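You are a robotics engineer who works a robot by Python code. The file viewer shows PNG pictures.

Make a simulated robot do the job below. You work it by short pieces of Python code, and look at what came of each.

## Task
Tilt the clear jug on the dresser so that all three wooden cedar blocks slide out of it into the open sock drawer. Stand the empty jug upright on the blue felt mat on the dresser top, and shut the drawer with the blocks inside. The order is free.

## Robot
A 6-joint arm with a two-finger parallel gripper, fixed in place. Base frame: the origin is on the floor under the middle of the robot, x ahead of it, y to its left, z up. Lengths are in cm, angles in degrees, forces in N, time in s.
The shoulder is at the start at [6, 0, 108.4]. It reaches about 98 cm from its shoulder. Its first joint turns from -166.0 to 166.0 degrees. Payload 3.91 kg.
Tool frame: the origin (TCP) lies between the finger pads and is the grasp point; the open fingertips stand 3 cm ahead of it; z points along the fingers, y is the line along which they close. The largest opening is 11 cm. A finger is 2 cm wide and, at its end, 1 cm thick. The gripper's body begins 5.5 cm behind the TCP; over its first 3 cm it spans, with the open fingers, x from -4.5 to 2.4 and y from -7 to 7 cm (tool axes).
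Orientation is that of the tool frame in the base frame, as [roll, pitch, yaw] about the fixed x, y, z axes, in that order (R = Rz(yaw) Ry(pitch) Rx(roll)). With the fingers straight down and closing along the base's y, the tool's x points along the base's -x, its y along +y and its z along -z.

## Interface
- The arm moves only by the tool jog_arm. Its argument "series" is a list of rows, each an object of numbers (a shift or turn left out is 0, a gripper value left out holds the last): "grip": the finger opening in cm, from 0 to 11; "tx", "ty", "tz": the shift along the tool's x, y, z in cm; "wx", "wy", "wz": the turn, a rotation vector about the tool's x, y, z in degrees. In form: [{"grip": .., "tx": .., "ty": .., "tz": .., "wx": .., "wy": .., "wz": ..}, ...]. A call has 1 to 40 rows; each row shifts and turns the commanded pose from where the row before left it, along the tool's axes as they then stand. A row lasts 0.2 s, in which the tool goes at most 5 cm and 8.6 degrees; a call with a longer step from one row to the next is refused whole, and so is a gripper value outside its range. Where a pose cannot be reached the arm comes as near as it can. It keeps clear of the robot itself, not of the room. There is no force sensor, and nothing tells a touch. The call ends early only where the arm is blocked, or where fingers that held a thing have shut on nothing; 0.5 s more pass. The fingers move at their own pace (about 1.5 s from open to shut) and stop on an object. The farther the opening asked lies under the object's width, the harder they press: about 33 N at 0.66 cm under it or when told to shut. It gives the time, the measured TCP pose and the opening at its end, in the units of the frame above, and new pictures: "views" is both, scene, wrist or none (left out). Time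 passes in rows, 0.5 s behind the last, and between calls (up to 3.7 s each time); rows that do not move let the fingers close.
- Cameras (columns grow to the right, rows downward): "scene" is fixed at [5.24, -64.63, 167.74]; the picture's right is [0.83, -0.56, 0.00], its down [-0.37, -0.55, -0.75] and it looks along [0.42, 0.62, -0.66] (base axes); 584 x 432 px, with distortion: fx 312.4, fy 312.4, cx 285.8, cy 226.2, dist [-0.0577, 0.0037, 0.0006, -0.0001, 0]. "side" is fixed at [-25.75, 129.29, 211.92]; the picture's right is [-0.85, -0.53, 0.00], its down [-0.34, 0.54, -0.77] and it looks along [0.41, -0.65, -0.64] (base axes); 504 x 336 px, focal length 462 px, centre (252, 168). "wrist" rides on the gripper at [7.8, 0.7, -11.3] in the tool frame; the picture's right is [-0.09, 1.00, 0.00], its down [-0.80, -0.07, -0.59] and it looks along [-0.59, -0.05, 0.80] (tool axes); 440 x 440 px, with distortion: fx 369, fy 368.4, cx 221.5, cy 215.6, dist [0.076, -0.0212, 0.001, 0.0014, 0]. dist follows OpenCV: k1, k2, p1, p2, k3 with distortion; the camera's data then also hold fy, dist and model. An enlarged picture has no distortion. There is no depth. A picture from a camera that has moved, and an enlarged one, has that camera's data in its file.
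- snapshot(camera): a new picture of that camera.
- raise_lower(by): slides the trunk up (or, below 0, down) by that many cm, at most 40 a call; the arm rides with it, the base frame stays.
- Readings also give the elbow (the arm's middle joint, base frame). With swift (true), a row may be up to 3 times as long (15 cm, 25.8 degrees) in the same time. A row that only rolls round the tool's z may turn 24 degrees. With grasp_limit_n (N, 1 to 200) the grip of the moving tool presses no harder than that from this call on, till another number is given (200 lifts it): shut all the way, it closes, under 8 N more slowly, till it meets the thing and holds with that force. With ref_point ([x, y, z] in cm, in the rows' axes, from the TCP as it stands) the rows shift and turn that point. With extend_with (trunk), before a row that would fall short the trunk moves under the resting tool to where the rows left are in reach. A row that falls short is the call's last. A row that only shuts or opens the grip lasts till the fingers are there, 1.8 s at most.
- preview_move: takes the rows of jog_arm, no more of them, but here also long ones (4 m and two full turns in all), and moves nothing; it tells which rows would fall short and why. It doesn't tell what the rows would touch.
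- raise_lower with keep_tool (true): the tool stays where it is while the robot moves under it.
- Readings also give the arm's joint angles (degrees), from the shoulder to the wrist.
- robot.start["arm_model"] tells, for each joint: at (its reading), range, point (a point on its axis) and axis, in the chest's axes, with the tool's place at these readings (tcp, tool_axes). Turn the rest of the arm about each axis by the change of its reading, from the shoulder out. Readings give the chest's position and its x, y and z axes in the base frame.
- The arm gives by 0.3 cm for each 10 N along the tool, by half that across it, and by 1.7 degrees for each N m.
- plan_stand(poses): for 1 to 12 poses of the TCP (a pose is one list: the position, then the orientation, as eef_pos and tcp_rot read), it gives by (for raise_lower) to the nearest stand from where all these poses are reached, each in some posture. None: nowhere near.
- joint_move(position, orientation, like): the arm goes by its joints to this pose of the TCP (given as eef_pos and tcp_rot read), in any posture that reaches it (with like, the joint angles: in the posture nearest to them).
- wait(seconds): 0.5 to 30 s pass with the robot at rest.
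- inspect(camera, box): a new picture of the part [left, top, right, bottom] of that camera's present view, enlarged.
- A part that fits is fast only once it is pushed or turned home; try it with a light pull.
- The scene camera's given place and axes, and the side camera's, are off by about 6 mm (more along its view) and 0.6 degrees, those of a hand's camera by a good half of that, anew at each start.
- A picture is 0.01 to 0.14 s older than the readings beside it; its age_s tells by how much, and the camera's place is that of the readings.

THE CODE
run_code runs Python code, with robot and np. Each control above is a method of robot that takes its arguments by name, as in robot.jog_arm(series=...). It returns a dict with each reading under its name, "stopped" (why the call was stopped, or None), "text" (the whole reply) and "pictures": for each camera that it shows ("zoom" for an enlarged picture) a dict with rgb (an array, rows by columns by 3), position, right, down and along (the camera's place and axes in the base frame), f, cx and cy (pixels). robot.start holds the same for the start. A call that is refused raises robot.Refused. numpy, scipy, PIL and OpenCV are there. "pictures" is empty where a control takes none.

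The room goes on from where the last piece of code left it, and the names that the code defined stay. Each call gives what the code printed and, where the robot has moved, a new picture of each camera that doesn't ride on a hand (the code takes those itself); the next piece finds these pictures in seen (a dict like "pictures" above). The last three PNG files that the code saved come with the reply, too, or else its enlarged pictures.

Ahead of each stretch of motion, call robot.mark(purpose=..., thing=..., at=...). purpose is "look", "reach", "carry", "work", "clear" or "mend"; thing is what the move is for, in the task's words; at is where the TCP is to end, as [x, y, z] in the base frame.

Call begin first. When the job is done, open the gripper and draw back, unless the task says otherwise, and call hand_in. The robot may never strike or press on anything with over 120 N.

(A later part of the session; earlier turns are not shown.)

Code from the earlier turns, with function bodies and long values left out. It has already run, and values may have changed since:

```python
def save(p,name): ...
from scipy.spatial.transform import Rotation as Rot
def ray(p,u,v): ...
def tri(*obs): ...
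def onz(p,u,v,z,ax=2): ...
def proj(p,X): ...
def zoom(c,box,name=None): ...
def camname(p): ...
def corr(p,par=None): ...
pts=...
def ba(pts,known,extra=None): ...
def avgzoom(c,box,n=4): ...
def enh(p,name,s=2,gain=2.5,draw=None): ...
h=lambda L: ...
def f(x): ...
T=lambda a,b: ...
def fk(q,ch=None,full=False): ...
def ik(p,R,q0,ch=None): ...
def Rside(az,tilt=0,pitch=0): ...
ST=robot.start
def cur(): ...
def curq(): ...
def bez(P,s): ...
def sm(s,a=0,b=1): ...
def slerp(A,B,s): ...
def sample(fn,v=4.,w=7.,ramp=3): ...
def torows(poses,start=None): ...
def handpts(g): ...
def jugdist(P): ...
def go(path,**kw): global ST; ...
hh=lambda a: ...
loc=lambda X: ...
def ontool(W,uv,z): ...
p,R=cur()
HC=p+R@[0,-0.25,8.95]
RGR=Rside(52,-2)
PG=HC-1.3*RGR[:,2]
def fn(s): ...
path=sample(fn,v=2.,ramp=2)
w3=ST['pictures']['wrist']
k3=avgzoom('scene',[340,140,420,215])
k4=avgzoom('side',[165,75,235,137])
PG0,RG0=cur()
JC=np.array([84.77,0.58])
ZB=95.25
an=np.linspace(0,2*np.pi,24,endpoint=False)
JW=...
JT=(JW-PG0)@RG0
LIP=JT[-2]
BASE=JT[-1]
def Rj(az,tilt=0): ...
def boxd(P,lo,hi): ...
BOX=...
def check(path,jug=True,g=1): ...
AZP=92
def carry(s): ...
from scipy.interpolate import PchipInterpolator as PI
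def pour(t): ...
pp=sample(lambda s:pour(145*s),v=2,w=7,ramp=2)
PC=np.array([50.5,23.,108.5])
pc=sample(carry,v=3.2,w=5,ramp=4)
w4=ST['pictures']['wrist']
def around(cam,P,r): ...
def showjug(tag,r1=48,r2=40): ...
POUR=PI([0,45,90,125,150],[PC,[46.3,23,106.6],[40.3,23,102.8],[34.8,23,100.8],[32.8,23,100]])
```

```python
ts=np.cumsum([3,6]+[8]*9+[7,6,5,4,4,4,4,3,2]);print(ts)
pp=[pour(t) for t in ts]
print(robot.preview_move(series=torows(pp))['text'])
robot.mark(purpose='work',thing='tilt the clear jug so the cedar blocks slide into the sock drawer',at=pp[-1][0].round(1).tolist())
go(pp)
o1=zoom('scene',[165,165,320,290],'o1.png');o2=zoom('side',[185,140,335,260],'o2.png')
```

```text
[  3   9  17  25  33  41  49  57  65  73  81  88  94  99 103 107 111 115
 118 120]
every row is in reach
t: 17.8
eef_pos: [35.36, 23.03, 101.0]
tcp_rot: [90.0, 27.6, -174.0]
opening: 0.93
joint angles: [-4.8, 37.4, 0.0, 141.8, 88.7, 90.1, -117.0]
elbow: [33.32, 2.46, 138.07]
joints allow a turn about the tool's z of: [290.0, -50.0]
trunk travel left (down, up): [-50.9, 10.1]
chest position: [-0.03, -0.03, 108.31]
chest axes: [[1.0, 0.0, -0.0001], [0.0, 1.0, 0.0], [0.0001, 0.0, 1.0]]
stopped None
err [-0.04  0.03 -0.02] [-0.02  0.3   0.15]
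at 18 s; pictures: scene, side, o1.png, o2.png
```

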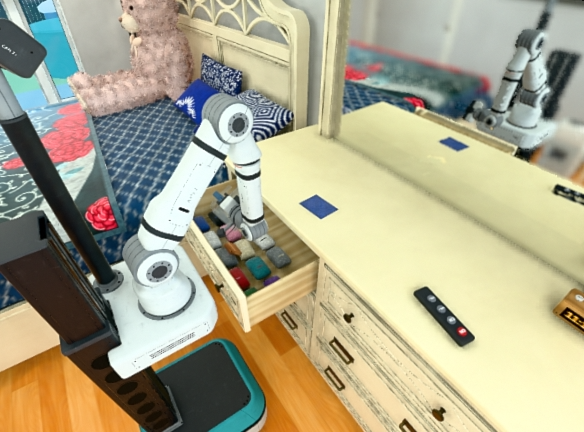

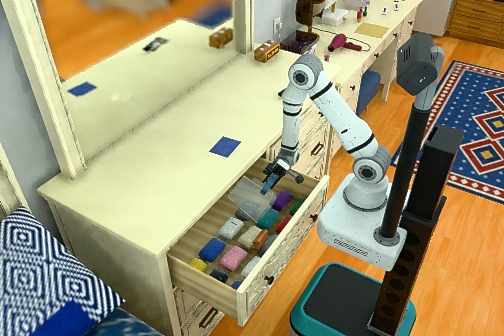

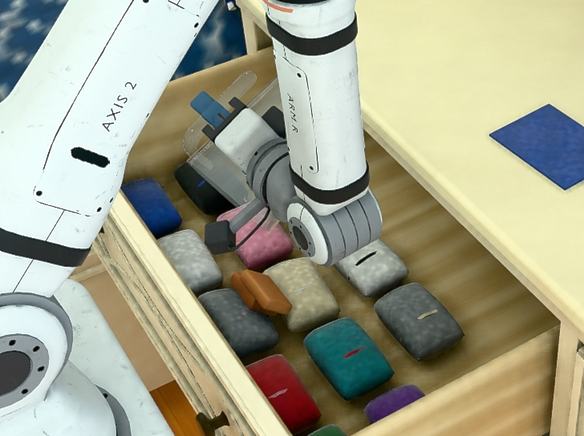

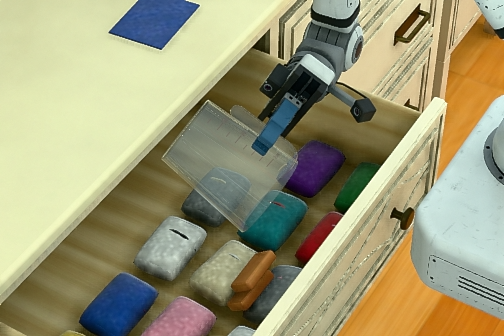

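```python
o3=zoom('scene',[200,225,260,275],'o3.png');o4=zoom('side',[230,215,290,260],'o4.png')
w5=robot.snapshot(camera='wrist')['pictures']['wrist'];enh(w5,'w5.png',gain=1.1)
```

```text
at 18 s; pictures: o3.png, o4.png, w5.png
```

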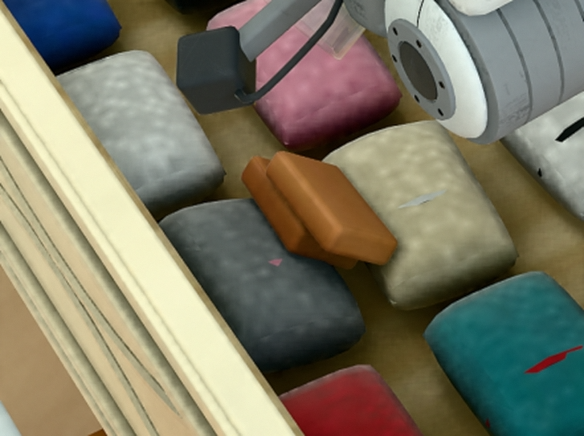

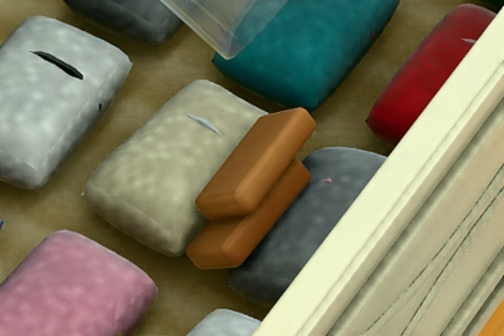

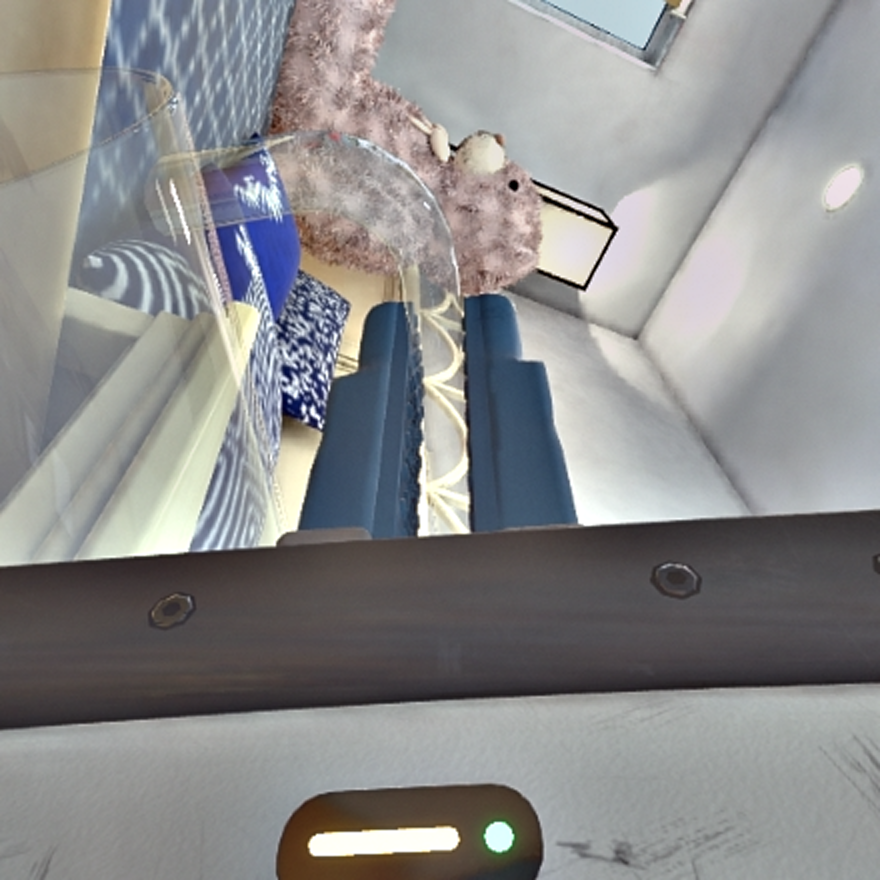

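```python
MC=np.mean([tri(*[(corr(a),b,c) for a,b,c in pts[n]])[0] for n in('matA','matB','matC','matD')],0);print(MC)
AZM=76;RM=Rj(AZM);PM=np.array([MC[0],MC[1],ZB+.25])-RM@BASE;print(PM)
p,R=cur()
U=[0,30,60,90,112,135,152,165,175]
PP=PI(U,[p,[39.2,22.5,104],[44,21.3,108],[51,18,111.7],[60,13,112],[69.5,6.2,109.8],PM+[-.9,.7,3.1],PM+[0,0,1.2],PM])
TT=PI(U,[120,90,60,30,10,1,0,0,0]);AA=PI(U,[95.84,95,93,89,84,78.5,76.2,76,76])
back=lambda s:(PP(175*s),Rj(float(AA(175*s)),float(TT(175*s))))
pb=sample(back,v=3.2,w=8.2,ramp=2)
pb=sample(lambda s:back(s*165/175),v=3.2,w=8.2,ramp=2)+[(PM+[0,0,dz],RM) for dz in(.6,.25,0)]
check(pb);print(len(pb),robot.preview_move(series=torows(pb))['text'])
```

```text
[66.0175  5.215  95.4275]
[ 75.05682883   2.14387085 104.29      ]
[ 35.7  23.  101.2] [  -5.   37.  141.   89.   90. -113.] 0.0 H [8.5, 7.6, 20.4, 7.8, 9.6] J [2.1, 8.3, 10.4] lip [38.2 24.1 83.9]
[ 36.3  22.9 101.7] [  -5.   36.  141.   89.   90. -107.] 0.0 H [8.3, 9.0, 20.8, 8.2, 10.1] J [2.4, 8.2, 10.7] lip [37.2 23.9 84.2]
[ 37.3  22.8 102.5] [ -4.  35. 139.  89.  90. -96.] 0.0 H [8.1, 11.2, 21.7, 9.5, 11.0] J [2.9, 7.9, 11.5] lip [35.8 23.5 85. ]
[ 38.4  22.6 103.3] [ -4.  34. 138.  89.  90. -86.] 0.0 H [8.0, 13.6, 22.7, 11.4, 12.3] J [3.5, 7.4, 12.8] lip [34.4 23.1 86.3]
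[ 39.5  22.4 104.3] [ -3.  33. 137.  88.  90. -75.] 0.0 H [8.0, 14.7, 23.4, 13.7, 13.4] J [3.9, 6.8, 14.4] lip [33.2 22.7 87.9]
[ 40.7  22.2 105.3] [ -3.  32. 135.  88.  90. -64.] 0.0 H [8.1, 16.0, 24.0, 16.4, 14.4] J [4.1, 6.3, 15.9] lip [32.2 22.4 90. ]
[ 42.   21.9 106.4] [ -2.  30. 133.  88.  90. -53.] 0.0 H [8.3, 17.5, 24.8, 19.3, 15.7] J [4.2, 7.2, 16.4] lip [31.4 22.  92.4]
[ 43.3  21.5 107.5] [ -2.  29. 132.  88.  91. -43.] 0.0 H [8.6, 19.3, 25.7, 20.5, 17.3] J [4.4, 9.1, 17.1] lip [30.9 21.6 95.2]
[ 44.8  21.  108.6] [ -1.  29. 129.  88.  91. -32.] 0.0 H [9.0, 21.3, 26.8, 22.2, 19.3] J [4.7, 11.7, 18.2] lip [30.8 21.2 98.1]
[ 46.5  20.3 109.8] [  0.  28. 127.  88.  91. -21.] 0.0 H [9.6, 23.3, 28.2, 24.2, 21.5] J [5.2, 14.9, 19.7] lip [ 31.1  20.7 101.4]
[ 48.3  19.4 110.9] [  1.  28. 124.  88.  91. -10.] 0.0 H [10.3, 24.8, 29.6, 26.4, 24.2] J [5.8, 17.1, 21.4] lip [ 31.9  20.  104.7]
[ 50.5  18.3 111.6] [  3.  28. 121.  88.  91.   1.] 0.0 H [10.6, 26.3, 30.8, 28.6, 27.1] J [6.0, 18.7, 23.0] lip [ 33.4  19.3 107.7]
[ 53.2  16.9 111.8] [  4.  30. 117.  88.  91.  11.] 0.0 H [10.6, 27.9, 31.6, 30.4, 29.4] J [5.9, 20.0, 24.4] lip [ 35.8  18.4 110.3]
[ 55.9  15.4 111.9] [  6.  32. 113.  88.  91.  20.] 0.0 H [10.7, 29.7, 32.3, 32.3, 31.8] J [5.9, 21.8, 25.7] lip [ 38.5  17.3 112.4]
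[ 58.7  13.8 112. ] [  7.  35. 108.  88.  91.  27.] 0.0 H [11.1, 31.5, 32.8, 34.3, 34.4] J [6.1, 23.8, 26.9] lip [ 41.4  16.2 114. ]
[ 61.3  12.1 111.9] [  9.  37. 103.  88.  91.  33.] 0.0 H [11.4, 33.4, 33.2, 36.3, 36.9] J [6.3, 25.9, 27.6] lip [ 44.3  15.  115.1]
[ 63.9  10.4 111.5] [10. 40. 99. 89. 91. 38.] 0.0 H [11.3, 35.0, 33.1, 38.1, 39.2] J [6.2, 27.8, 27.9] lip [ 47.1  13.6 115.5]
[ 66.3   8.5 110.8] [12. 43. 94. 89. 91. 43.] 0.0 H [10.6, 36.5, 32.8, 39.9, 41.5] J [6.1, 29.6, 27.8] lip [ 49.9  12.2 115.6]
[ 68.8   6.7 110. ] [13. 46. 89. 89. 91. 46.] 0.0 H [9.8, 38.0, 32.5, 41.7, 43.6] J [5.7, 31.4, 27.4] lip [ 52.5  10.7 115.3]
[ 71.2   5.  109.1] [14. 50. 83. 89. 91. 49.] 0.0 H [8.9, 39.6, 32.1, 43.6, 45.8] J [5.0, 33.3, 26.8] lip [ 55.2   9.3 114.6]
[ 73.6   3.3 107.9] [15. 53. 77. 89. 91. 51.] 0.0 H [7.7, 41.0, 31.5, 45.3, 47.9] J [3.9, 35.1, 26.0] lip [ 57.6   8.  113.5]
[ 74.8   2.4 106.5] [15. 56. 74. 89. 91. 52.] 0.0 H [6.2, 41.5, 30.5, 46.1, 49.1] J [2.4, 35.8, 24.8] lip [ 58.9   7.2 112.1]
[ 75.1   2.1 105.5] [15. 58. 72. 89. 91. 52.] 0.0 H [5.2, 41.4, 29.6, 46.2, 49.4] J [1.5, 35.8, 24.0] lip [ 59.2   7.  111.1]
[ 75.1   2.1 104.9] [15. 58. 72. 89. 91. 51.] 0.0 H [4.6, 41.2, 29.1, 46.0, 49.4] J [0.8, 35.6, 23.4] lip [ 59.2   7.  110.5]
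[ 75.1   2.1 104.5] [15. 59. 72. 89. 91. 51.] 0.0 H [4.3, 41.1, 28.8, 46.0, 49.4] J [0.5, 35.5, 23.0] lip [ 59.2   7.  110.2]
[ 75.1   2.1 104.3] [15. 59. 72. 89. 91. 51.] 0.0 H [4.0, 41.0, 28.5, 45.9, 49.4] J [0.2, 35.5, 22.8] lip [ 59.2   7.  109.9]
26 every row is in reach
at 18 s; pictures: scene, side
```

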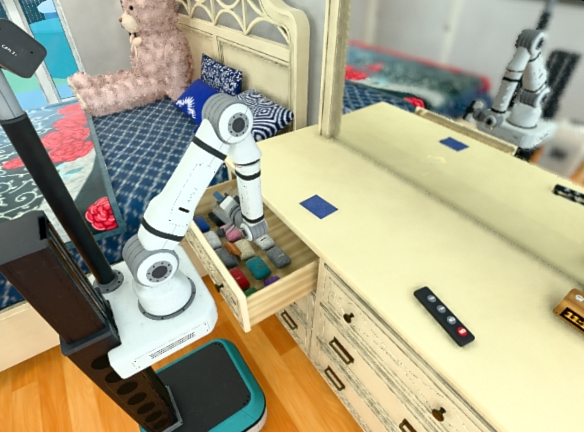

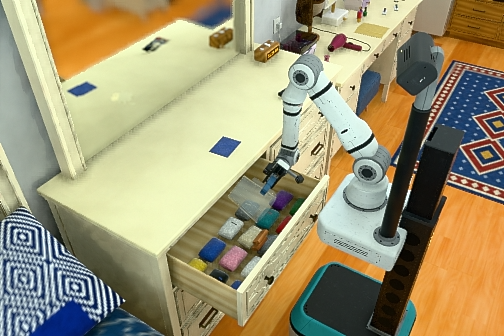

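```python
robot.mark(purpose='carry',thing='empty jug, onto the blue felt mat',at=PM.round(1).tolist())
go(pb,views='wrist')
w6=ST['pictures']['wrist'];enh(w6,'w6.png',gain=1.4)
q1_,q2_=showjug('q',36,32)
```

```text
t: 23.2
eef_pos: [74.94, 2.22, 104.29]
tcp_rot: [-89.0, -87.8, -15.0]
opening: 0.93
joint angles: [15.5, 58.8, 0.0, 72.5, 89.0, 91.2, 50.9]
elbow: [40.71, -9.79, 125.63]
joints allow a turn about the tool's z of: [120.0, -220.0]
trunk travel left (down, up): [-50.9, 10.1]
chest position: [-0.01, -0.02, 108.31]
chest axes: [[1.0, 0.0, -0.0002], [0.0, 1.0, -0.0001], [0.0002, 0.0001, 1.0]]
stopped None
err [-0.12  0.08  0.  ] [ 0.05  0.09 -0.  ]
at 23 s; pictures: scene, side, w6.png, q_scene.png, q_side.png
```

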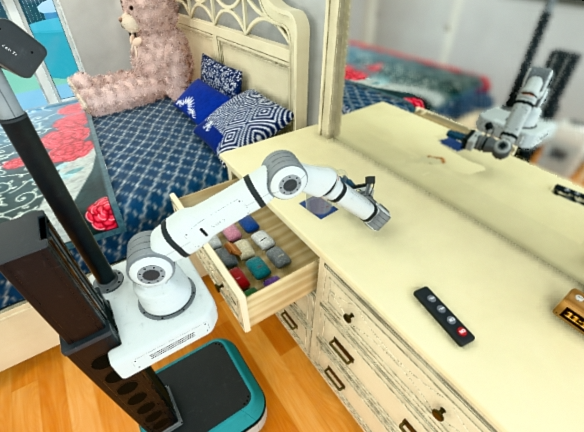

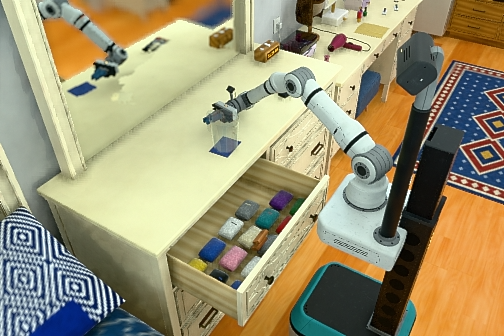

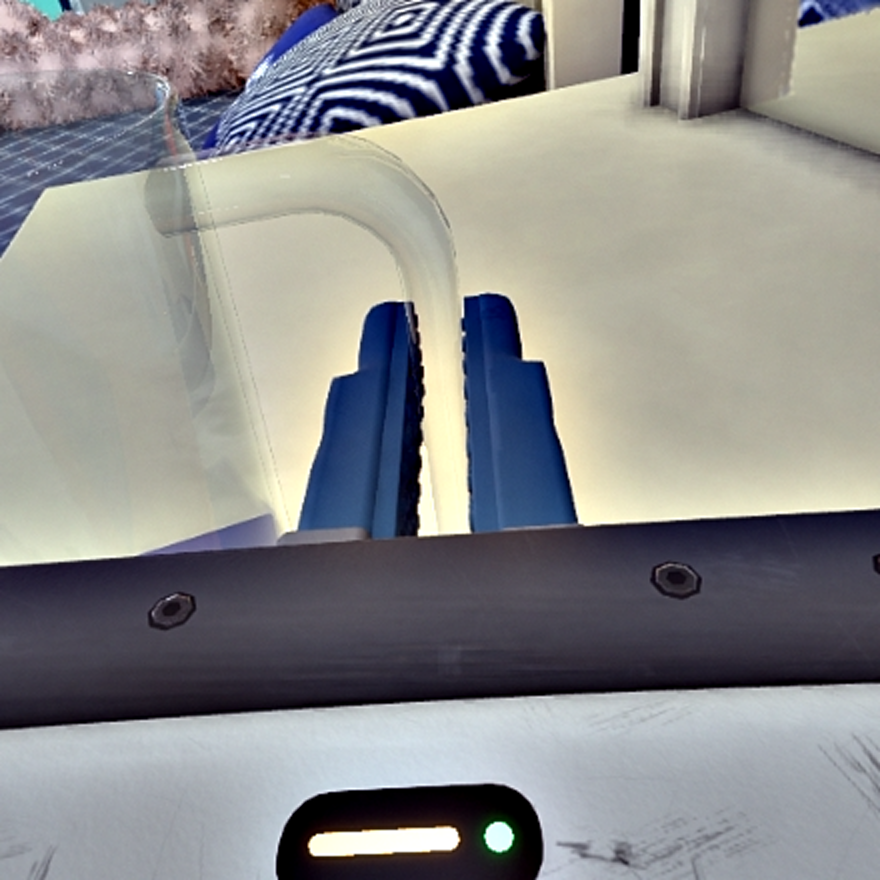

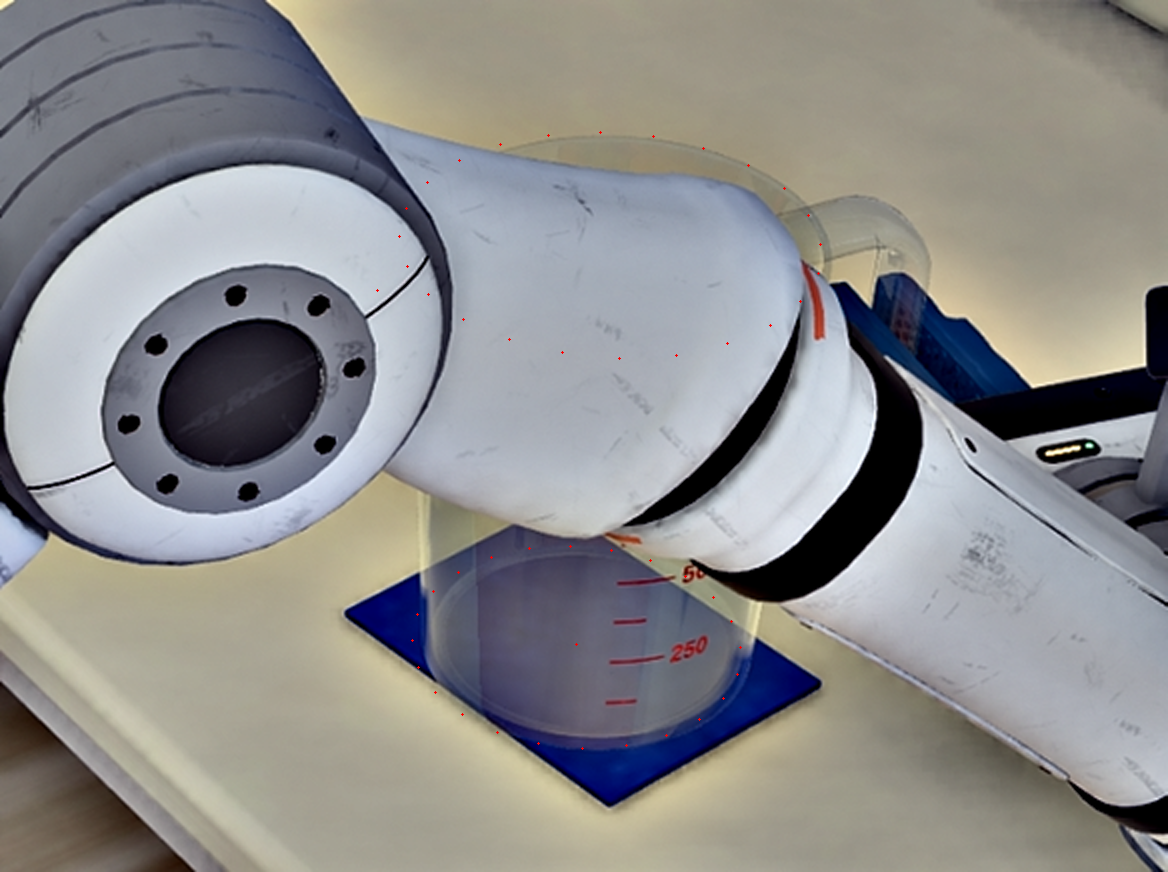

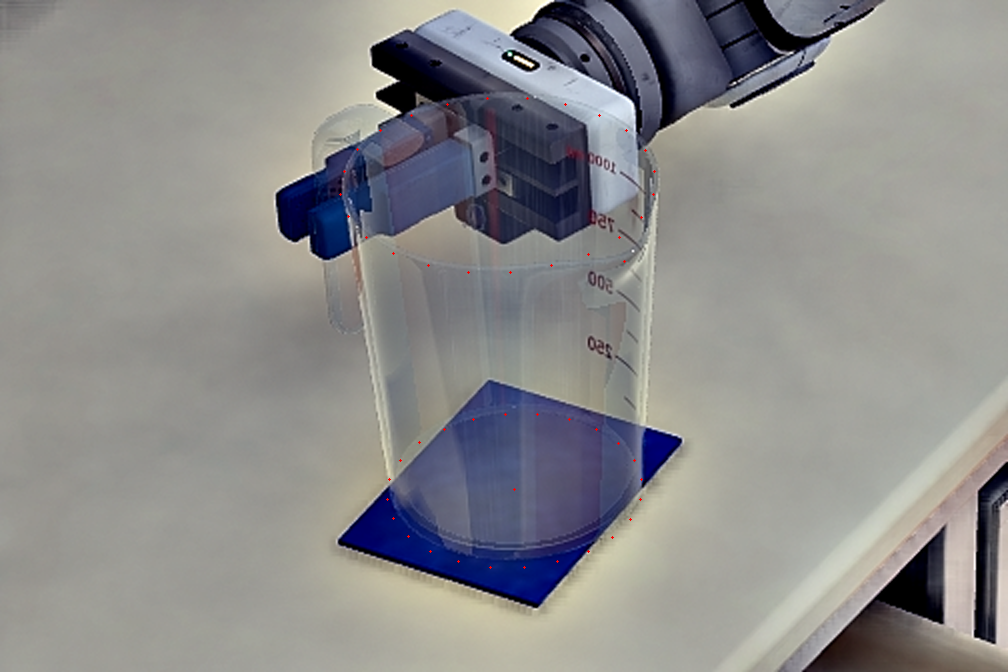

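```python
S0=corr(robot.start['pictures']['scene']);D0=corr(robot.start['pictures']['side'])
print('chest',[onz(S0,u,v,91).tolist() for u,v in((216,305),(205,322),(180,247),(112,358))],[onz(D0,u,v,91).tolist() for u,v in((319,220),(328,232),(395,256),(347,178))])
def Rp(pitch,az=0):
    a=np.radians(pitch);z=np.array([np.cos(a),0,-np.sin(a)]);y=np.array([0,1.,0]);x=np.cross(y,z)
    return Rot.from_euler('z',az,degrees=True).as_matrix()@np.stack([x,y,z],1)
for pit in(35,45,55):
  for y in(33,41.6):
    q=np.array([-85,40,130,-60,45,130.])
    for x in(17,22,32,42,52):
        q,e=ik(np.array([x,y,80]),Rp(pit),q);print(pit,y,x,q.round(0),round(e,2))
```

```text
chest [[16.87, -10.15, 91.0], [12.01, -13.54, 91.0], [16.33, 18.38, 91.0], [-12.23, -10.14, 91.0]] [[15.94, 18.86, 91.0], [10.75, 22.44, 91.0], [-12.66, 20.5, 91.0], [16.48, -7.81, 91.0]]
35 33 17 [-100.   54.  134.  -85.   54.  189.] 0.0
35 33 22 [-91.  54. 134. -94.  55. 190.] 0.0
35 33 32 [ -74.   54.  132. -110.   57.  187.] 0.0
35 33 42 [ -60.   54.  126. -120.   55.  180.] 0.0
35 33 52 [ -48.   56.  116. -127.   50.  172.] 0.0
35 41.6 17 [-98.  55. 120. -79.  56. 174.] 0.0
35 41.6 22 [-91.  55. 121. -86.  55. 174.] 0.0
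35 41.6 32 [-77.  55. 119. -98.  54. 173.] 0.0
35 41.6 42 [ -65.   56.  113. -107.   51.  168.] 0.0
35 41.6 52 [ -55.   59.  104. -112.   46.  160.] 0.0
45 33 17 [-96.  49. 136. -89.  45. 187.] 0.0
45 33 22 [-87.  49. 136. -98.  45. 187.] 0.0
45 33 32 [ -71.   49.  133. -111.   46.  183.] 0.0
45 33 42 [ -57.   50.  126. -120.   43.  175.] 0.0
45 33 52 [ -46.   52.  115. -122.   37.  165.] 0.0
45 41.6 17 [-95.  51. 122. -78.  46. 170.] 0.0
45 41.6 22 [-88.  51. 122. -85.  45. 170.] 0.0
45 41.6 32 [-75.  51. 120. -96.  43. 167.] 0.0
45 41.6 42 [ -63.   53.  113. -103.   40.  160.] 0.0
45 41.6 52 [ -53.   56.  103. -104.   36.  150.] 0.0
55 33 17 [-91.  45. 138. -93.  35. 185.] 0.0
55 33 22 [ -83.   45.  137. -101.   35.  184.] 0.0
55 33 32 [ -67.   45.  133. -111.   34.  177.] 0.0
55 33 42 [ -54.   47.  125. -115.   31.  167.] 0.0
55 33 52 [ -44.   50.  113. -111.   25.  152.] 0.0
55 41.6 17 [-91.  47. 123. -76.  36. 164.] 0.0
55 41.6 22 [-84.  47. 123. -82.  35. 163.] 0.0
55 41.6 32 [-71.  48. 119. -91.  33. 158.] 0.0
55 41.6 42 [-60.  50. 112. -93.  30. 148.] 0.0
55 41.6 52 [-51.  54. 100. -87.  26. 132.] 0.0
at 23 s; pictures: none, as the robot has not moved
```

```python
def Rq(pitch,roll): return Rot.from_euler('x',roll,degrees=True).as_matrix()@Rp(pitch)
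KN=np.array([22.2,41.6,77.17]);TIP=np.array([-.9,0,3.05])
for pit,ro in((45,15),(45,25),(40,25),(45,35)):
    q=np.array([-85,40,130,-60,45,130.]);R=Rq(pit,ro)
    for x in(-4,0,10,20,30):
        q,e=ik(KN+[x,0,0]-R@TIP,R,q);print(pit,ro,x,q.round(0),round(e,2))
```

```text
45 15 -4 [-98.  53. 127. -97.  47. 201.] 0.0
45 15 0 [ -92.   53.  128. -103.   47.  201.] 0.0
45 15 10 [ -77.   53.  126. -117.   46.  200.] 0.0
45 15 20 [ -63.   54.  121. -127.   43.  194.] 0.0
45 15 30 [ -52.   56.  111. -132.   37.  187.] 0.0
45 25 -4 [ -98.   54.  131. -108.   52.  219.] 0.0
45 25 0 [ -92.   54.  131. -115.   52.  220.] 0.0
45 25 10 [ -76.   54.  130. -130.   52.  217.] 0.0
45 25 20 [ -61.   54.  124. -140.   49.  212.] 0.0
45 25 30 [ -50.   56.  114. -148.   42.  207.] 0.0
40 25 -4 [-100.   56.  128. -103.   55.  217.] 0.0
40 25 0 [ -94.   56.  129. -109.   56.  218.] 0.0
40 25 10 [ -78.   56.  128. -124.   57.  216.] 0.0
40 25 20 [ -64.   57.  123. -136.   54.  211.] 0.0
40 25 30 [ -52.   58.  114. -144.   48.  205.] 0.0
45 35 -4 [ -99.   56.  133. -117.   59.  235.] 0.0
45 35 0 [ -92.   56.  134. -124.   60.  235.] 0.0
45 35 10 [ -75.   56.  132. -139.   61.  232.] 0.0
45 35 20 [ -60.   56.  126. -151.   57.  226.] 0.0
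45 35 30 [ -48.   57.  116. -160.   49.  222.] 0.0
at 23 s; pictures: none, as the robot has not moved
```

```python
RPU=Rp(42)@Rot.from_euler('z',-90,degrees=True).as_matrix();print(RPU.round(2))
TIP=np.array([0,-.8,3.0])
PK=KN-RPU@TIP;PK0=PK+[-3,0,0]
q=np.array([-85,40,130,-60,45,80.])
for x in(30,20,10,0,-3):
    q,e=ik(PK+[x,0,0],RPU,q);print(x,q.round(0),round(e,2))
qe=q
p,R=cur();JC=MC[:2].copy()
PB=p-5.5*R[:,2]+[0,0,.8];qb,_=ik(PB,R,curq())
def way(s):
    pos=bez([PB,PB-7*R[:,2]+[-1,0,8],[62,-8,128],[30,10,134],[12,40,122],[13,41.6,92],PK0],s)
    return pos,fk(qb+(qe-qb)*float(PI([0,.12,.3,.5,.7,.9,1],[0,.005,.12,.42,.78,.98,1])(s)))[1],3.2*(1-sm(s,.2,.45))
pw=sample(way,v=4,w=7.5,ramp=2)
rel=[(p,R,3.2),(p-1*R[:,2],R,3.2),(p-2.5*R[:,2]+[0,0,.05],R,3.2),(p-4*R[:,2]+[0,0,.3],R,3.2),(PB,R,3.2)]
BOX['chest']=([-20,-14,80],[17.5,23,93])
Wt={k:R.T@np.array(w6[k]) for k in('right','down','along')};Wp=R.T@(w6['position']-p)
def wcam(P):
    c=dict(w6);c['position']=P[0]+P[1]@Wp
    for k in Wt:c[k]=P[1]@Wt[k]
    return c
q=curq()
for i,P in enumerate(rel+pw):
    q,e=ik(P[0],P[1],q);H=handpts(P[2])@P[1].T+P[0];c=wcam(P);c.pop('dist')
    print(i,P[0].round(0),q.round(0),round(e,1),'jug',round(jugdist(H),1),[round(float(boxd(H,*b))) for b in BOX.values()],c['position'].round(),proj(c,[[28.5,16,72],[28.5,32,72]]).round().tolist())
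```

```text
[[-0.   -0.67  0.74]
 [-1.    0.    0.  ]
 [-0.   -0.74 -0.67]]
30 [ -56.   58.  105. -108.   40.   68.] 0.0
20 [ -66.   55.  114. -104.   45.   76.] 0.0
10 [-79.  54. 120. -96.  47.  82.] 0.0
0 [-92.  54. 121. -83.  48.  83.] 0.0
-3 [-97.  54. 120. -79.  49.  83.] 0.0
0 [ 75.   2. 104.] [15. 59. 73. 89. 91. 51.] 0.0 jug 0.6 [4, 41, 28, 48, 49] [ 73.  -9. 112.] [[-201.0, 493.0], [-123.0, 360.0]]
1 [ 75.   1. 104.] [16. 59. 73. 89. 92. 51.] 0.0 jug 0.7 [4, 41, 28, 48, 49] [ 73. -10. 112.] [[-193.0, 482.0], [-118.0, 353.0]]
2 [ 74.  -0. 104.] [18. 59. 72. 88. 93. 51.] 0.0 jug 1.0 [4, 40, 28, 48, 49] [ 72. -12. 112.] [[-180.0, 466.0], [-110.0, 344.0]]
3 [ 74.  -2. 105.] [19. 59. 72. 87. 94. 51.] 0.0 jug 1.3 [4, 40, 28, 47, 48] [ 72. -13. 112.] [[-167.0, 452.0], [-102.0, 336.0]]
4 [ 74.  -3. 105.] [20. 58. 72. 86. 95. 52.] 0.0 jug 1.8 [5, 40, 29, 47, 48] [ 72. -15. 113.] [[-153.0, 439.0], [-93.0, 330.0]]
5 [ 73.  -4. 106.] [21. 57. 72. 86. 95. 53.] 0.0 jug 2.0 [6, 40, 30, 47, 48] [ 71. -15. 114.] [[-139.0, 435.0], [-84.0, 329.0]]
6 [ 72.  -5. 108.] [22. 55. 73. 85. 96. 54.] 0.0 jug 2.1 [8, 40, 32, 47, 47] [ 70. -16. 116.] [[-111.0, 428.0], [-64.0, 328.0]]
7 [ 70.  -6. 111.] [23. 50. 77. 83. 98. 55.] 0.0 jug 2.0 [11, 40, 35, 46, 45] [ 69. -17. 119.] [[-70.0, 422.0], [-32.0, 328.0]]
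8 [ 68.  -6. 114.] [24. 45. 81. 80. 99. 57.] 0.0 jug 3.8 [14, 40, 37, 45, 43] [ 67. -17. 123.] [[-18.0, 406.0], [10.0, 319.0]]
9 [ 65.  -5. 117.] [ 24.  41.  83.  75. 102.  60.] 0.0 jug 5.5 [17, 40, 40, 44, 40] [ 65. -16. 126.] [[44.0, 373.0], [64.0, 294.0]]
10 [ 62.  -4. 119.] [ 23.  37.  84.  69. 104.  63.] 0.0 jug 6.9 [19, 40, 42, 43, 38] [ 63. -14. 128.] [[97.0, 341.0], [112.0, 267.0]]
11 [ 59.  -2. 120.] [ 22.  33.  86.  63. 106.  65.] 0.0 jug 8.3 [21, 40, 44, 43, 36] [ 62. -11. 130.] [[140.0, 314.0], [153.0, 242.0]]
12 [ 56.  -1. 121.] [ 20.  29.  88.  57. 108.  66.] 0.0 jug 9.6 [22, 41, 45, 42, 34] [ 60.  -9. 132.] [[178.0, 290.0], [191.0, 219.0]]
13 [ 53.   1. 122.] [ 18.  26.  89.  52. 110.  67.] 0.0 jug 9.8 [23, 41, 45, 42, 32] [ 59.  -6. 133.] [[210.0, 268.0], [224.0, 196.0]]
14 [ 51.   2. 123.] [ 15.  24.  90.  47. 112.  68.] 0.0 jug 10.2 [24, 40, 46, 42, 31] [ 57.  -3. 134.] [[238.0, 246.0], [256.0, 173.0]]
15 [ 49.   4. 123.] [ 12.  22.  91.  42. 113.  68.] 0.0 jug 10.7 [24, 39, 46, 40, 30] [ 56.   0. 135.] [[264.0, 226.0], [286.0, 151.0]]
16 [ 47.   5. 123.] [  8.  20.  92.  37. 114.  68.] 0.0 jug 11.3 [25, 39, 47, 39, 29] [ 54.   3. 135.] [[288.0, 207.0], [316.0, 129.0]]
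17 [ 45.   7. 124.] [  5.  19.  93.  32. 115.  68.] 0.0 jug 12.1 [25, 38, 47, 38, 27] [ 53.   6. 135.] [[311.0, 190.0], [348.0, 108.0]]
18 [ 43.   8. 124.] [  1.  17.  94.  27. 115.  67.] 0.0 jug 13.1 [25, 37, 47, 37, 25] [ 51.   9. 135.] [[333.0, 174.0], [380.0, 88.0]]
19 [ 41.  10. 123.] [ -4.  15.  95.  23. 115.  67.] 0.0 jug 14.3 [26, 36, 47, 36, 23] [ 48.  13. 135.] [[354.0, 160.0], [413.0, 71.0]]
20 [ 40.  11. 123.] [ -9.  14.  97.  18. 115.  67.] 0.0 jug 15.8 [26, 35, 47, 34, 21] [ 46.  16. 135.] [[374.0, 148.0], [448.0, 56.0]]
21 [ 38.  13. 123.] [-14.  13.  98.  14. 114.  66.] 0.0 jug 17.5 [26, 34, 46, 33, 20] [ 44.  18. 134.] [[392.0, 138.0], [482.0, 44.0]]
22 [ 36.  14. 123.] [-19.  11. 100.  11. 113.  66.] 0.0 jug 19.6 [26, 33, 46, 32, 18] [ 41.  21. 134.] [[407.0, 130.0], [516.0, 38.0]]
23 [ 34.  16. 122.] [-25.  11. 102.   7. 112.  67.] 0.0 jug 22.0 [26, 33, 46, 30, 17] [ 38.  24. 133.] [[420.0, 124.0], [546.0, 36.0]]
24 [ 33.  17. 122.] [-30.  10. 103.   4. 111.  67.] 0.0 jug 24.5 [26, 32, 45, 29, 16] [ 35.  26. 132.] [[429.0, 118.0], [573.0, 37.0]]
25 [ 31.  19. 121.] [-36.  10. 104.   1. 110.  66.] 0.0 jug 27.1 [27, 31, 44, 28, 15] [ 32.  28. 131.] [[435.0, 113.0], [593.0, 42.0]]
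26 [ 30.  20. 120.] [-41.  10. 105.  -2. 109.  66.] 0.0 jug 29.6 [27, 30, 44, 27, 14] [ 29.  30. 130.] [[438.0, 107.0], [606.0, 50.0]]
27 [ 29.  21. 120.] [-46.  10. 107.  -5. 108.  66.] 0.0 jug 31.9 [28, 29, 43, 26, 14] [ 27.  31. 129.] [[437.0, 101.0], [612.0, 60.0]]
28 [ 28.  23. 119.] [-52.  10. 108.  -8. 106.  66.] 0.0 jug 34.0 [28, 29, 42, 24, 14] [ 24.  33. 128.] [[434.0, 94.0], [610.0, 72.0]]
29 [ 26.  24. 118.] [-57.  10. 109. -11. 105.  65.] 0.0 jug 35.8 [29, 28, 41, 23, 14] [ 21.  33. 127.] [[429.0, 86.0], [600.0, 82.0]]
30 [ 25.  25. 117.] [-62.  11. 110. -14. 103.  65.] 0.0 jug 37.4 [30, 27, 40, 22, 15] [ 19.  34. 125.] [[421.0, 77.0], [585.0, 91.0]]
31 [ 24.  26. 116.] [-66.  12. 111. -17. 101.  64.] 0.0 jug 38.9 [31, 26, 39, 21, 15] [ 16.  35. 124.] [[412.0, 66.0], [564.0, 98.0]]
32 [ 23.  28. 115.] [-71.  13. 112. -20.  98.  63.] 0.0 jug 40.2 [32, 25, 38, 20, 16] [ 14.  35. 122.] [[400.0, 53.0], [541.0, 102.0]]
33 [ 22.  29. 113.] [-75.  14. 113. -23.  96.  63.] 0.0 jug 41.5 [33, 23, 37, 18, 17] [ 12.  35. 121.] [[388.0, 38.0], [514.0, 103.0]]
34 [ 21.  31. 112.] [-79.  15. 114. -26.  92.  62.] 0.0 jug 43.0 [33, 22, 36, 17, 18] [ 10.  35. 119.] [[374.0, 20.0], [486.0, 100.0]]
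35 [ 20.  32. 110.] [-83.  17. 115. -29.  89.  62.] 0.0 jug 44.7 [33, 20, 34, 16, 20] [  8.  35. 117.] [[357.0, -2.0], [456.0, 94.0]]
36 [ 18.  34. 108.] [-87.  19. 116. -32.  85.  61.] 0.0 jug 46.5 [33, 18, 32, 15, 21] [  6.  35. 115.] [[341.0, -28.0], [427.0, 83.0]]
37 [ 18.  35. 106.] [-90.  21. 118. -35.  81.  61.] 0.0 jug 48.2 [33, 16, 30, 14, 21] [  5.  35. 113.] [[325.0, -60.0], [400.0, 70.0]]
38 [ 17.  36. 103.] [-93.  23. 119. -39.  76.  61.] 0.0 jug 49.8 [33, 15, 28, 14, 20] [  5.  35. 110.] [[311.0, -100.0], [375.0, 52.0]]
39 [ 16.  37. 101.] [-95.  26. 120. -43.  71.  61.] 0.0 jug 51.2 [33, 13, 26, 14, 20] [  4.  35. 107.] [[297.0, -149.0], [351.0, 32.0]]
40 [15. 39. 98.] [-97.  29. 122. -48.  66.  62.] 0.0 jug 52.4 [34, 11, 23, 12, 20] [  4.  34. 105.] [[282.0, -213.0], [326.0, 7.0]]
41 [15. 40. 94.] [-98.  33. 123. -55.  60.  65.] 0.0 jug 53.4 [34, 8, 20, 9, 20] [  4.  34. 101.] [[263.0, -302.0], [298.0, -21.0]]
42 [15. 41. 90.] [-98.  38. 124. -61.  56.  69.] 0.0 jug 54.0 [34, 7, 17, 8, 20] [ 5. 34. 97.] [[236.0, -410.0], [267.0, -48.0]]
43 [15. 41. 86.] [-98.  43. 123. -67.  52.  73.] 0.0 jug 54.3 [34, 6, 14, 8, 21] [ 6. 34. 93.] [[190.0, -524.0], [233.0, -67.0]]
44 [16. 42. 82.] [-98.  48. 122. -73.  50.  78.] 0.0 jug 54.1 [34, 6, 11, 8, 21] [ 6. 34. 90.] [[124.0, -677.0], [193.0, -83.0]]
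45 [16. 42. 80.] [-97.  52. 121. -77.  49.  81.] 0.0 jug 53.8 [33, 5, 9, 8, 21] [ 7. 34. 87.] [[60.0, -805.0], [162.0, -89.0]]
46 [16. 42. 79.] [-97.  54. 120. -79.  49.  83.] 0.0 jug 53.5 [33, 5, 8, 8, 21] [ 7. 34. 86.] [[18.0, -874.0], [145.0, -90.0]]
at 23 s; pictures: none, as the robot has not moved
```

```python
RPU=Rp(42)@Rot.from_euler('z',90,degrees=True).as_matrix();print(RPU.round(2))
TIP=np.array([0,.8,3.0])
PK=KN-RPU@TIP;PK0=PK+[-3,0,0]
def way(s):
    pos=bez([PB,PB-8*R[:,2]+[-1,0,7],[58,-10,124],[30,12,120],[13,38,112],[13,41.6,92],PK0],s)
    u=sm(s,.05,.9);B=slerp(R,RPU,u)
    ax=np.cross(B[:,2],[0,0,-1]);ax/=np.linalg.norm(ax)
    return pos,Rot.from_rotvec(ax*np.radians(22)*np.sin(np.pi*u)).as_matrix()@B,3.2*(1-sm(s,.2,.45))
pw=sample(way,v=4,w=7,ramp=2)
q=curq()
for i,P in enumerate(rel+pw):
    q,e=ik(P[0],P[1],q);H=handpts(P[2])@P[1].T+P[0];c=wcam(P);c.pop('dist')
    print(i,P[0].round(0),q.round(0),round(e,1),'jug',round(jugdist(H),1),[round(float(boxd(H,*b))) for b in BOX.values()],c['position'].round(),proj(c,[[28.5,16,72],[28.5,32,72]]).round().tolist())
for x in(0,10,20,30):
    q,e=ik(PK+[x,0,0],RPU,q);H=handpts(0)@RPU.T+PK+[x,0,0];print(x,q.round(0),round(e,2),boxd(H,[52.2,-100,89],[100,70,96]).round(1))
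```

```text
[[-0.    0.67  0.74]
 [ 1.    0.    0.  ]
 [-0.    0.74 -0.67]]
0 [ 75.   2. 104.] [15. 59. 73. 89. 91. 51.] 0.0 jug 0.6 [4, 41, 28, 48, 49] [ 73.  -9. 112.] [[-201.0, 493.0], [-123.0, 360.0]]
1 [ 75.   1. 104.] [16. 59. 73. 89. 92. 51.] 0.0 jug 0.7 [4, 41, 28, 48, 49] [ 73. -10. 112.] [[-193.0, 482.0], [-118.0, 353.0]]
2 [ 74.  -0. 104.] [18. 59. 72. 88. 93. 51.] 0.0 jug 1.0 [4, 40, 28, 48, 49] [ 72. -12. 112.] [[-180.0, 466.0], [-110.0, 344.0]]
3 [ 74.  -2. 105.] [19. 59. 72. 87. 94. 51.] 0.0 jug 1.3 [4, 40, 28, 47, 48] [ 72. -13. 112.] [[-167.0, 452.0], [-102.0, 336.0]]
4 [ 74.  -3. 105.] [20. 58. 72. 86. 95. 52.] 0.0 jug 1.8 [5, 40, 29, 47, 48] [ 72. -15. 113.] [[-153.0, 439.0], [-93.0, 330.0]]
5 [ 73.  -4. 106.] [21. 58. 72. 86. 95. 52.] 0.0 jug 2.0 [6, 40, 30, 47, 48] [ 71. -15. 114.] [[-139.0, 434.0], [-84.0, 328.0]]
6 [ 72.  -5. 108.] [22. 55. 74. 85. 97. 53.] 0.0 jug 2.3 [8, 40, 31, 46, 47] [ 70. -17. 116.] [[-113.0, 426.0], [-65.0, 326.0]]
7 [ 69.  -6. 110.] [24. 49. 80. 82. 96. 52.] 0.0 jug 2.4 [11, 39, 33, 44, 44] [ 67. -18. 119.] [[-79.0, 406.0], [-44.0, 313.0]]
8 [ 66.  -6. 113.] [25. 42. 87. 78. 93. 50.] 0.0 jug 2.7 [14, 38, 36, 42, 41] [ 64. -17. 122.] [[-53.0, 377.0], [-30.0, 288.0]]
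9 [ 63.  -6. 114.] [26. 34. 95. 73. 88. 48.] 0.0 jug 3.7 [16, 37, 37, 40, 37] [ 60. -14. 125.] [[-33.0, 345.0], [-22.0, 258.0]]
10 [ 60.  -4. 115.] [ 25.  26. 102.  70.  82.  47.] 0.0 jug 4.4 [17, 35, 39, 39, 34] [ 57. -12. 127.] [[-18.0, 315.0], [-17.0, 228.0]]
11 [ 56.  -3. 116.] [ 24.  19. 108.  66.  77.  47.] 0.0 jug 5.3 [18, 34, 40, 37, 30] [ 54.  -9. 128.] [[-5.0, 286.0], [-12.0, 198.0]]
12 [ 53.  -1. 117.] [ 22.  12. 115.  62.  71.  48.] 0.0 jug 6.8 [19, 33, 40, 35, 27] [ 50.  -5. 130.] [[7.0, 259.0], [-7.0, 168.0]]
13 [ 50.   2. 117.] [ 19.   5. 120.  58.  65.  50.] 0.0 jug 9.2 [19, 32, 40, 33, 24] [ 47.  -2. 130.] [[21.0, 234.0], [-1.0, 139.0]]
14 [ 47.   4. 117.] [ 15.  -2. 126.  54.  59.  54.] 0.0 jug 11.9 [19, 31, 40, 31, 21] [ 44.   2. 130.] [[35.0, 212.0], [7.0, 113.0]]
15 [ 44.   6. 117.] [ 10.  -8. 130.  49.  53.  60.] 0.0 jug 15.0 [20, 30, 40, 29, 18] [ 41.   6. 130.] [[49.0, 195.0], [17.0, 91.0]]
16 [ 41.   9. 116.] [  3. -14. 134.  44.  48.  68.] 0.0 jug 18.1 [21, 29, 39, 28, 15] [ 38.  10. 130.] [[65.0, 181.0], [29.0, 73.0]]
17 [ 38.  11. 116.] [ -6. -18. 138.  37.  42.  79.] 0.0 jug 20.3 [22, 28, 39, 26, 12] [ 35.  13. 129.] [[81.0, 173.0], [43.0, 61.0]]
18 [ 35.  14. 115.] [-15. -22. 141.  28.  37.  93.] 0.0 jug 22.6 [23, 26, 38, 24, 9] [ 32.  17. 128.] [[97.0, 169.0], [59.0, 53.0]]
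19 [ 32.  17. 114.] [-27. -24. 143.  16.  33. 111.] 0.0 jug 25.2 [24, 24, 37, 22, 6] [ 29.  20. 127.] [[112.0, 169.0], [74.0, 51.0]]
20 [ 30.  19. 113.] [-39. -24. 145.  -0.  29. 134.] 0.0 jug 28.0 [25, 22, 36, 20, 4] [ 26.  23. 126.] [[126.0, 174.0], [88.0, 53.0]]
21 [ 27.  22. 111.] [-52. -22. 147. -19.  28. 160.] 0.0 jug 30.9 [26, 21, 34, 18, 6] [ 23.  26. 124.] [[138.0, 181.0], [101.0, 60.0]]
22 [ 25.  25. 109.] [-64. -18. 147. -36.  30. 185.] 0.0 jug 34.0 [28, 19, 33, 15, 8] [ 20.  29. 122.] [[147.0, 190.0], [111.0, 68.0]]
23 [ 23.  27. 108.] [-74. -12. 147. -49.  33. 206.] 0.0 jug 37.1 [29, 17, 31, 13, 10] [ 18.  33. 120.] [[154.0, 201.0], [119.0, 79.0]]
24 [ 21.  30. 105.] [-82.  -5. 146. -58.  37. 221.] 0.0 jug 40.3 [30, 15, 29, 12, 12] [ 15.  36. 117.] [[160.0, 211.0], [126.0, 89.0]]
25 [ 19.  32. 103.] [-88.   3. 143. -63.  42. 232.] 0.0 jug 43.5 [31, 13, 27, 11, 15] [ 12.  39. 114.] [[165.0, 221.0], [132.0, 100.0]]
26 [ 18.  35. 100.] [-93.  12. 140. -65.  46. 239.] 0.0 jug 46.6 [32, 12, 25, 10, 17] [ 10.  41. 110.] [[171.0, 231.0], [140.0, 110.0]]
27 [16. 37. 97.] [-96.  21. 136. -67.  49. 244.] 0.0 jug 49.4 [33, 10, 22, 10, 20] [  9.  44. 106.] [[178.0, 240.0], [150.0, 121.0]]
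28 [16. 39. 94.] [-98.  29. 132. -67.  51. 247.] 0.0 jug 51.7 [34, 8, 20, 11, 23] [  8.  46. 102.] [[189.0, 251.0], [165.0, 133.0]]
29 [15. 40. 90.] [-98.  36. 128. -69.  52. 250.] 0.0 jug 53.3 [34, 7, 17, 12, 25] [ 7. 48. 98.] [[204.0, 264.0], [186.0, 148.0]]
30 [15. 41. 86.] [-98.  42. 125. -71.  51. 254.] 0.0 jug 54.1 [34, 6, 14, 13, 26] [ 7. 49. 94.] [[226.0, 282.0], [212.0, 165.0]]
31 [16. 41. 82.] [-98.  48. 123. -75.  50. 258.] 0.0 jug 54.0 [34, 6, 11, 13, 26] [ 7. 49. 91.] [[249.0, 303.0], [241.0, 184.0]]
32 [16. 42. 80.] [-97.  52. 121. -77.  49. 261.] 0.0 jug 53.6 [33, 5, 9, 14, 27] [ 8. 49. 88.] [[264.0, 317.0], [261.0, 197.0]]
33 [16. 42. 79.] [-97.  54. 120. -79.  49. 263.] 0.0 jug 53.4 [33, 5, 8, 14, 27] [ 8. 50. 87.] [[272.0, 325.0], [271.0, 204.0]]
0 [-92.  54. 121. -83.  48. 263.] 0.0 32.1
10 [-79.  54. 120. -96.  47. 262.] 0.0 22.2
20 [ -66.   55.  114. -104.   45.  256.] 0.0 12.3
30 [ -56.   58.  105. -108.   40.  248.] 0.0 2.7
at 23 s; pictures: none, as the robot has not moved
```

```python
RPU=Rq(45,-14);TIP=np.array([-.85,0,3.0])
PK=KN-RPU@TIP;PK0=PK+[-3,0,0]
RE=RPU@Rot.from_euler('z',90,degrees=True).as_matrix()
def way(s):
    pos=bez([PB,PB-8*R[:,2]+[-1,0,8],[59,-10,125],[36,18,120],[14,40,114],[13.5,41.6,92],PK0],s)
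    u=sm(s,.05,.9);B=slerp(R,RE,u)
    ax=np.cross(B[:,2],[0,0,-1]);ax/=np.linalg.norm(ax)
    return pos,Rot.from_rotvec(ax*np.radians(24)*np.sin(np.pi*u)).as_matrix()@B@Rot.from_euler('z',-90*sm(s,.12,.85),degrees=True).as_matrix(),3.2*(1-sm(s,.2,.45))
pw=sample(way,v=4,w=7.5,ramp=2)
q=curq()
for i,P in enumerate(rel+pw):
    q,e=ik(P[0],P[1],q);H=handpts(P[2])@P[1].T+P[0];c=wcam(P);c.pop('dist')
    print(i,P[0].round(0),q.round(0),round(e,1),'jug',round(jugdist(H),1),[round(float(boxd(H,*b))) for b in BOX.values()],c['position'].round(),proj(c,[[28.5,16,72],[28.5,32,72]]).round().tolist())
for x in(0,10,20,30):
    q,e=ik(PK+[x,0,0],RPU,q);H=handpts(0)@RPU.T+PK+[x,0,0];print(x,q.round(0),round(e,2),boxd(H,[52.2,-100,89],[100,70,96]).round(1))
print(robot.preview_move(series=torows((rel[-1:]+pw)+[(PK+[30,0,0],RPU)]))['text'])
```

```text
0 [ 75.   2. 104.] [15. 59. 73. 89. 91. 51.] 0.0 jug 0.6 [4, 41, 28, 48, 49] [ 73.  -9. 112.] [[-201.0, 493.0], [-123.0, 360.0]]
1 [ 75.   1. 104.] [16. 59. 73. 89. 92. 51.] 0.0 jug 0.7 [4, 41, 28, 48, 49] [ 73. -10. 112.] [[-193.0, 482.0], [-118.0, 353.0]]
2 [ 74.  -0. 104.] [18. 59. 72. 88. 93. 51.] 0.0 jug 1.0 [4, 40, 28, 48, 49] [ 72. -12. 112.] [[-180.0, 466.0], [-110.0, 344.0]]
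3 [ 74.  -2. 105.] [19. 59. 72. 87. 94. 51.] 0.0 jug 1.3 [4, 40, 28, 47, 48] [ 72. -13. 112.] [[-167.0, 452.0], [-102.0, 336.0]]
4 [ 74.  -3. 105.] [20. 58. 72. 86. 95. 52.] 0.0 jug 1.8 [5, 40, 29, 47, 48] [ 72. -15. 113.] [[-153.0, 439.0], [-93.0, 330.0]]
5 [ 73.  -4. 106.] [21. 57. 72. 86. 95. 52.] 0.0 jug 2.0 [6, 40, 30, 47, 48] [ 71. -15. 114.] [[-140.0, 434.0], [-84.0, 329.0]]
6 [ 72.  -5. 108.] [22. 55. 74. 85. 96. 53.] 0.0 jug 2.3 [8, 40, 31, 46, 47] [ 70. -17. 116.] [[-114.0, 428.0], [-66.0, 327.0]]
7 [ 70.  -6. 111.] [24. 49. 78. 82. 96. 53.] 0.0 jug 2.3 [11, 39, 34, 45, 45] [ 68. -17. 119.] [[-81.0, 408.0], [-45.0, 315.0]]
8 [ 67.  -6. 113.] [25. 42. 85. 77. 92. 50.] 0.0 jug 2.6 [14, 39, 36, 43, 42] [ 65. -16. 123.] [[-63.0, 374.0], [-39.0, 284.0]]
9 [ 64.  -5. 115.] [25. 35. 91. 73. 88. 47.] 0.0 jug 3.3 [16, 38, 37, 42, 39] [ 62. -14. 125.] [[-63.0, 338.0], [-45.0, 249.0]]
10 [ 62.  -4. 116.] [24. 30. 96. 70. 84. 43.] 0.0 jug 4.0 [17, 37, 39, 41, 36] [ 59. -12. 127.] [[-68.0, 303.0], [-54.0, 212.0]]
11 [ 60.  -3. 116.] [ 23.  24. 101.  66.  79.  40.] 0.0 jug 4.6 [18, 37, 40, 40, 34] [ 56.  -9. 128.] [[-73.0, 267.0], [-63.0, 173.0]]
12 [ 58.  -1. 117.] [ 21.  19. 105.  63.  75.  38.] 0.0 jug 5.3 [19, 36, 40, 39, 32] [ 54.  -6. 129.] [[-78.0, 230.0], [-71.0, 132.0]]
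13 [ 56.   0. 117.] [ 19.  14. 109.  59.  70.  36.] 0.0 jug 6.0 [19, 35, 41, 38, 30] [ 51.  -3. 130.] [[-82.0, 193.0], [-76.0, 89.0]]
14 [ 53.   2. 118.] [ 17.   9. 113.  55.  65.  35.] 0.0 jug 6.9 [19, 35, 41, 37, 28] [ 48.  -1. 130.] [[-82.0, 156.0], [-76.0, 44.0]]
15 [ 51.   4. 118.] [ 13.   4. 116.  51.  61.  35.] 0.0 jug 8.4 [19, 34, 41, 36, 26] [ 46.   2. 130.] [[-78.0, 120.0], [-71.0, -1.0]]
16 [ 49.   6. 118.] [  9.  -0. 120.  46.  57.  36.] 0.0 jug 10.3 [19, 34, 41, 35, 24] [ 43.   5. 130.] [[-70.0, 84.0], [-58.0, -46.0]]
17 [ 47.   8. 117.] [  4.  -4. 123.  41.  53.  38.] 0.0 jug 12.5 [20, 33, 41, 34, 22] [ 40.   8. 130.] [[-58.0, 52.0], [-38.0, -87.0]]
18 [ 44.  10. 117.] [ -2.  -8. 126.  34.  49.  42.] 0.0 jug 15.1 [20, 32, 40, 32, 20] [ 37.  11. 129.] [[-40.0, 24.0], [-10.0, -121.0]]
19 [ 42.  12. 117.] [ -9. -11. 128.  27.  46.  47.] 0.0 jug 17.9 [21, 30, 40, 30, 17] [ 34.  14. 128.] [[-19.0, 3.0], [25.0, -145.0]]
20 [ 39.  15. 116.] [-17. -14. 131.  19.  44.  54.] 0.0 jug 21.0 [21, 28, 39, 29, 15] [ 31.  17. 127.] [[2.0, -10.0], [63.0, -156.0]]
21 [ 37.  17. 115.] [-26. -15. 133.  10.  42.  62.] 0.0 jug 24.3 [22, 27, 39, 27, 13] [ 28.  20. 126.] [[21.0, -15.0], [99.0, -153.0]]
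22 [ 34.  20. 114.] [-35. -16. 135.   2.  40.  70.] 0.0 jug 27.6 [23, 25, 37, 24, 11] [ 25.  23. 124.] [[34.0, -15.0], [127.0, -141.0]]
23 [ 31.  23. 113.] [-44. -15. 136.  -7.  39.  80.] 0.0 jug 30.8 [24, 23, 36, 21, 10] [ 21.  25. 123.] [[39.0, -14.0], [147.0, -126.0]]
24 [ 29.  25. 111.] [-54. -13. 138. -17.  38.  90.] 0.0 jug 33.6 [25, 21, 35, 19, 10] [ 18.  27. 120.] [[37.0, -14.0], [158.0, -112.0]]
25 [ 26.  28. 110.] [-63. -10. 138. -28.  38. 102.] 0.0 jug 36.2 [26, 19, 33, 17, 11] [ 15.  30. 118.] [[30.0, -18.0], [164.0, -101.0]]
26 [ 24.  30. 108.] [-72.  -5. 138. -37.  40. 113.] 0.0 jug 38.9 [28, 17, 31, 15, 12] [ 12.  32. 115.] [[21.0, -27.0], [168.0, -95.0]]
27 [ 22.  32. 106.] [-79.   1. 137. -45.  43. 121.] 0.0 jug 41.6 [29, 15, 29, 14, 15] [ 10.  34. 112.] [[12.0, -39.0], [171.0, -91.0]]
28 [ 20.  35. 103.] [-85.   8. 135. -50.  46. 127.] 0.0 jug 44.5 [30, 13, 27, 13, 17] [  7.  36. 109.] [[6.0, -52.0], [175.0, -86.0]]
29 [ 19.  37. 100.] [-90.  16. 132. -52.  50. 130.] 0.0 jug 47.5 [31, 11, 25, 13, 20] [  5.  38. 105.] [[2.0, -62.0], [179.0, -77.0]]
30 [17. 38. 97.] [-93.  24. 128. -54.  53. 132.] 0.0 jug 50.3 [32, 9, 22, 12, 22] [  4.  39. 101.] [[-1.0, -63.0], [181.0, -60.0]]
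31 [16. 40. 94.] [-95.  31. 124. -54.  55. 134.] 0.0 jug 52.5 [33, 7, 19, 11, 23] [ 3. 41. 97.] [[-7.0, -51.0], [176.0, -35.0]]
32 [16. 41. 90.] [-96.  38. 121. -55.  56. 137.] 0.0 jug 53.5 [34, 6, 16, 11, 24] [ 2. 42. 93.] [[-18.0, -24.0], [165.0, -2.0]]
33 [16. 41. 86.] [-96.  44. 119. -57.  55. 140.] 0.0 jug 54.0 [34, 6, 13, 12, 25] [ 2. 43. 89.] [[-36.0, 14.0], [149.0, 39.0]]
34 [16. 42. 82.] [-96.  49. 116. -60.  53. 144.] 0.0 jug 54.0 [34, 6, 10, 13, 26] [ 2. 43. 85.] [[-55.0, 53.0], [133.0, 81.0]]
35 [16. 42. 80.] [-95.  53. 115. -61.  52. 146.] 0.0 jug 53.8 [33, 5, 8, 13, 26] [ 2. 43. 82.] [[-70.0, 79.0], [122.0, 109.0]]
36 [16. 42. 79.] [-95.  55. 114. -62.  51. 147.] 0.0 jug 53.6 [33, 5, 8, 13, 27] [ 3. 43. 81.] [[-78.0, 93.0], [117.0, 123.0]]
0 [-91.  55. 114. -66.  50. 147.] 0.0 32.0
10 [-79.  55. 113. -77.  48. 144.] 0.0 23.0
20 [-67.  57. 107. -84.  46. 138.] 0.0 13.5
30 [-57.  59.  98. -86.  44. 129.] 0.0 3.9
every row is in reach
at 23 s; pictures: scene, side
```

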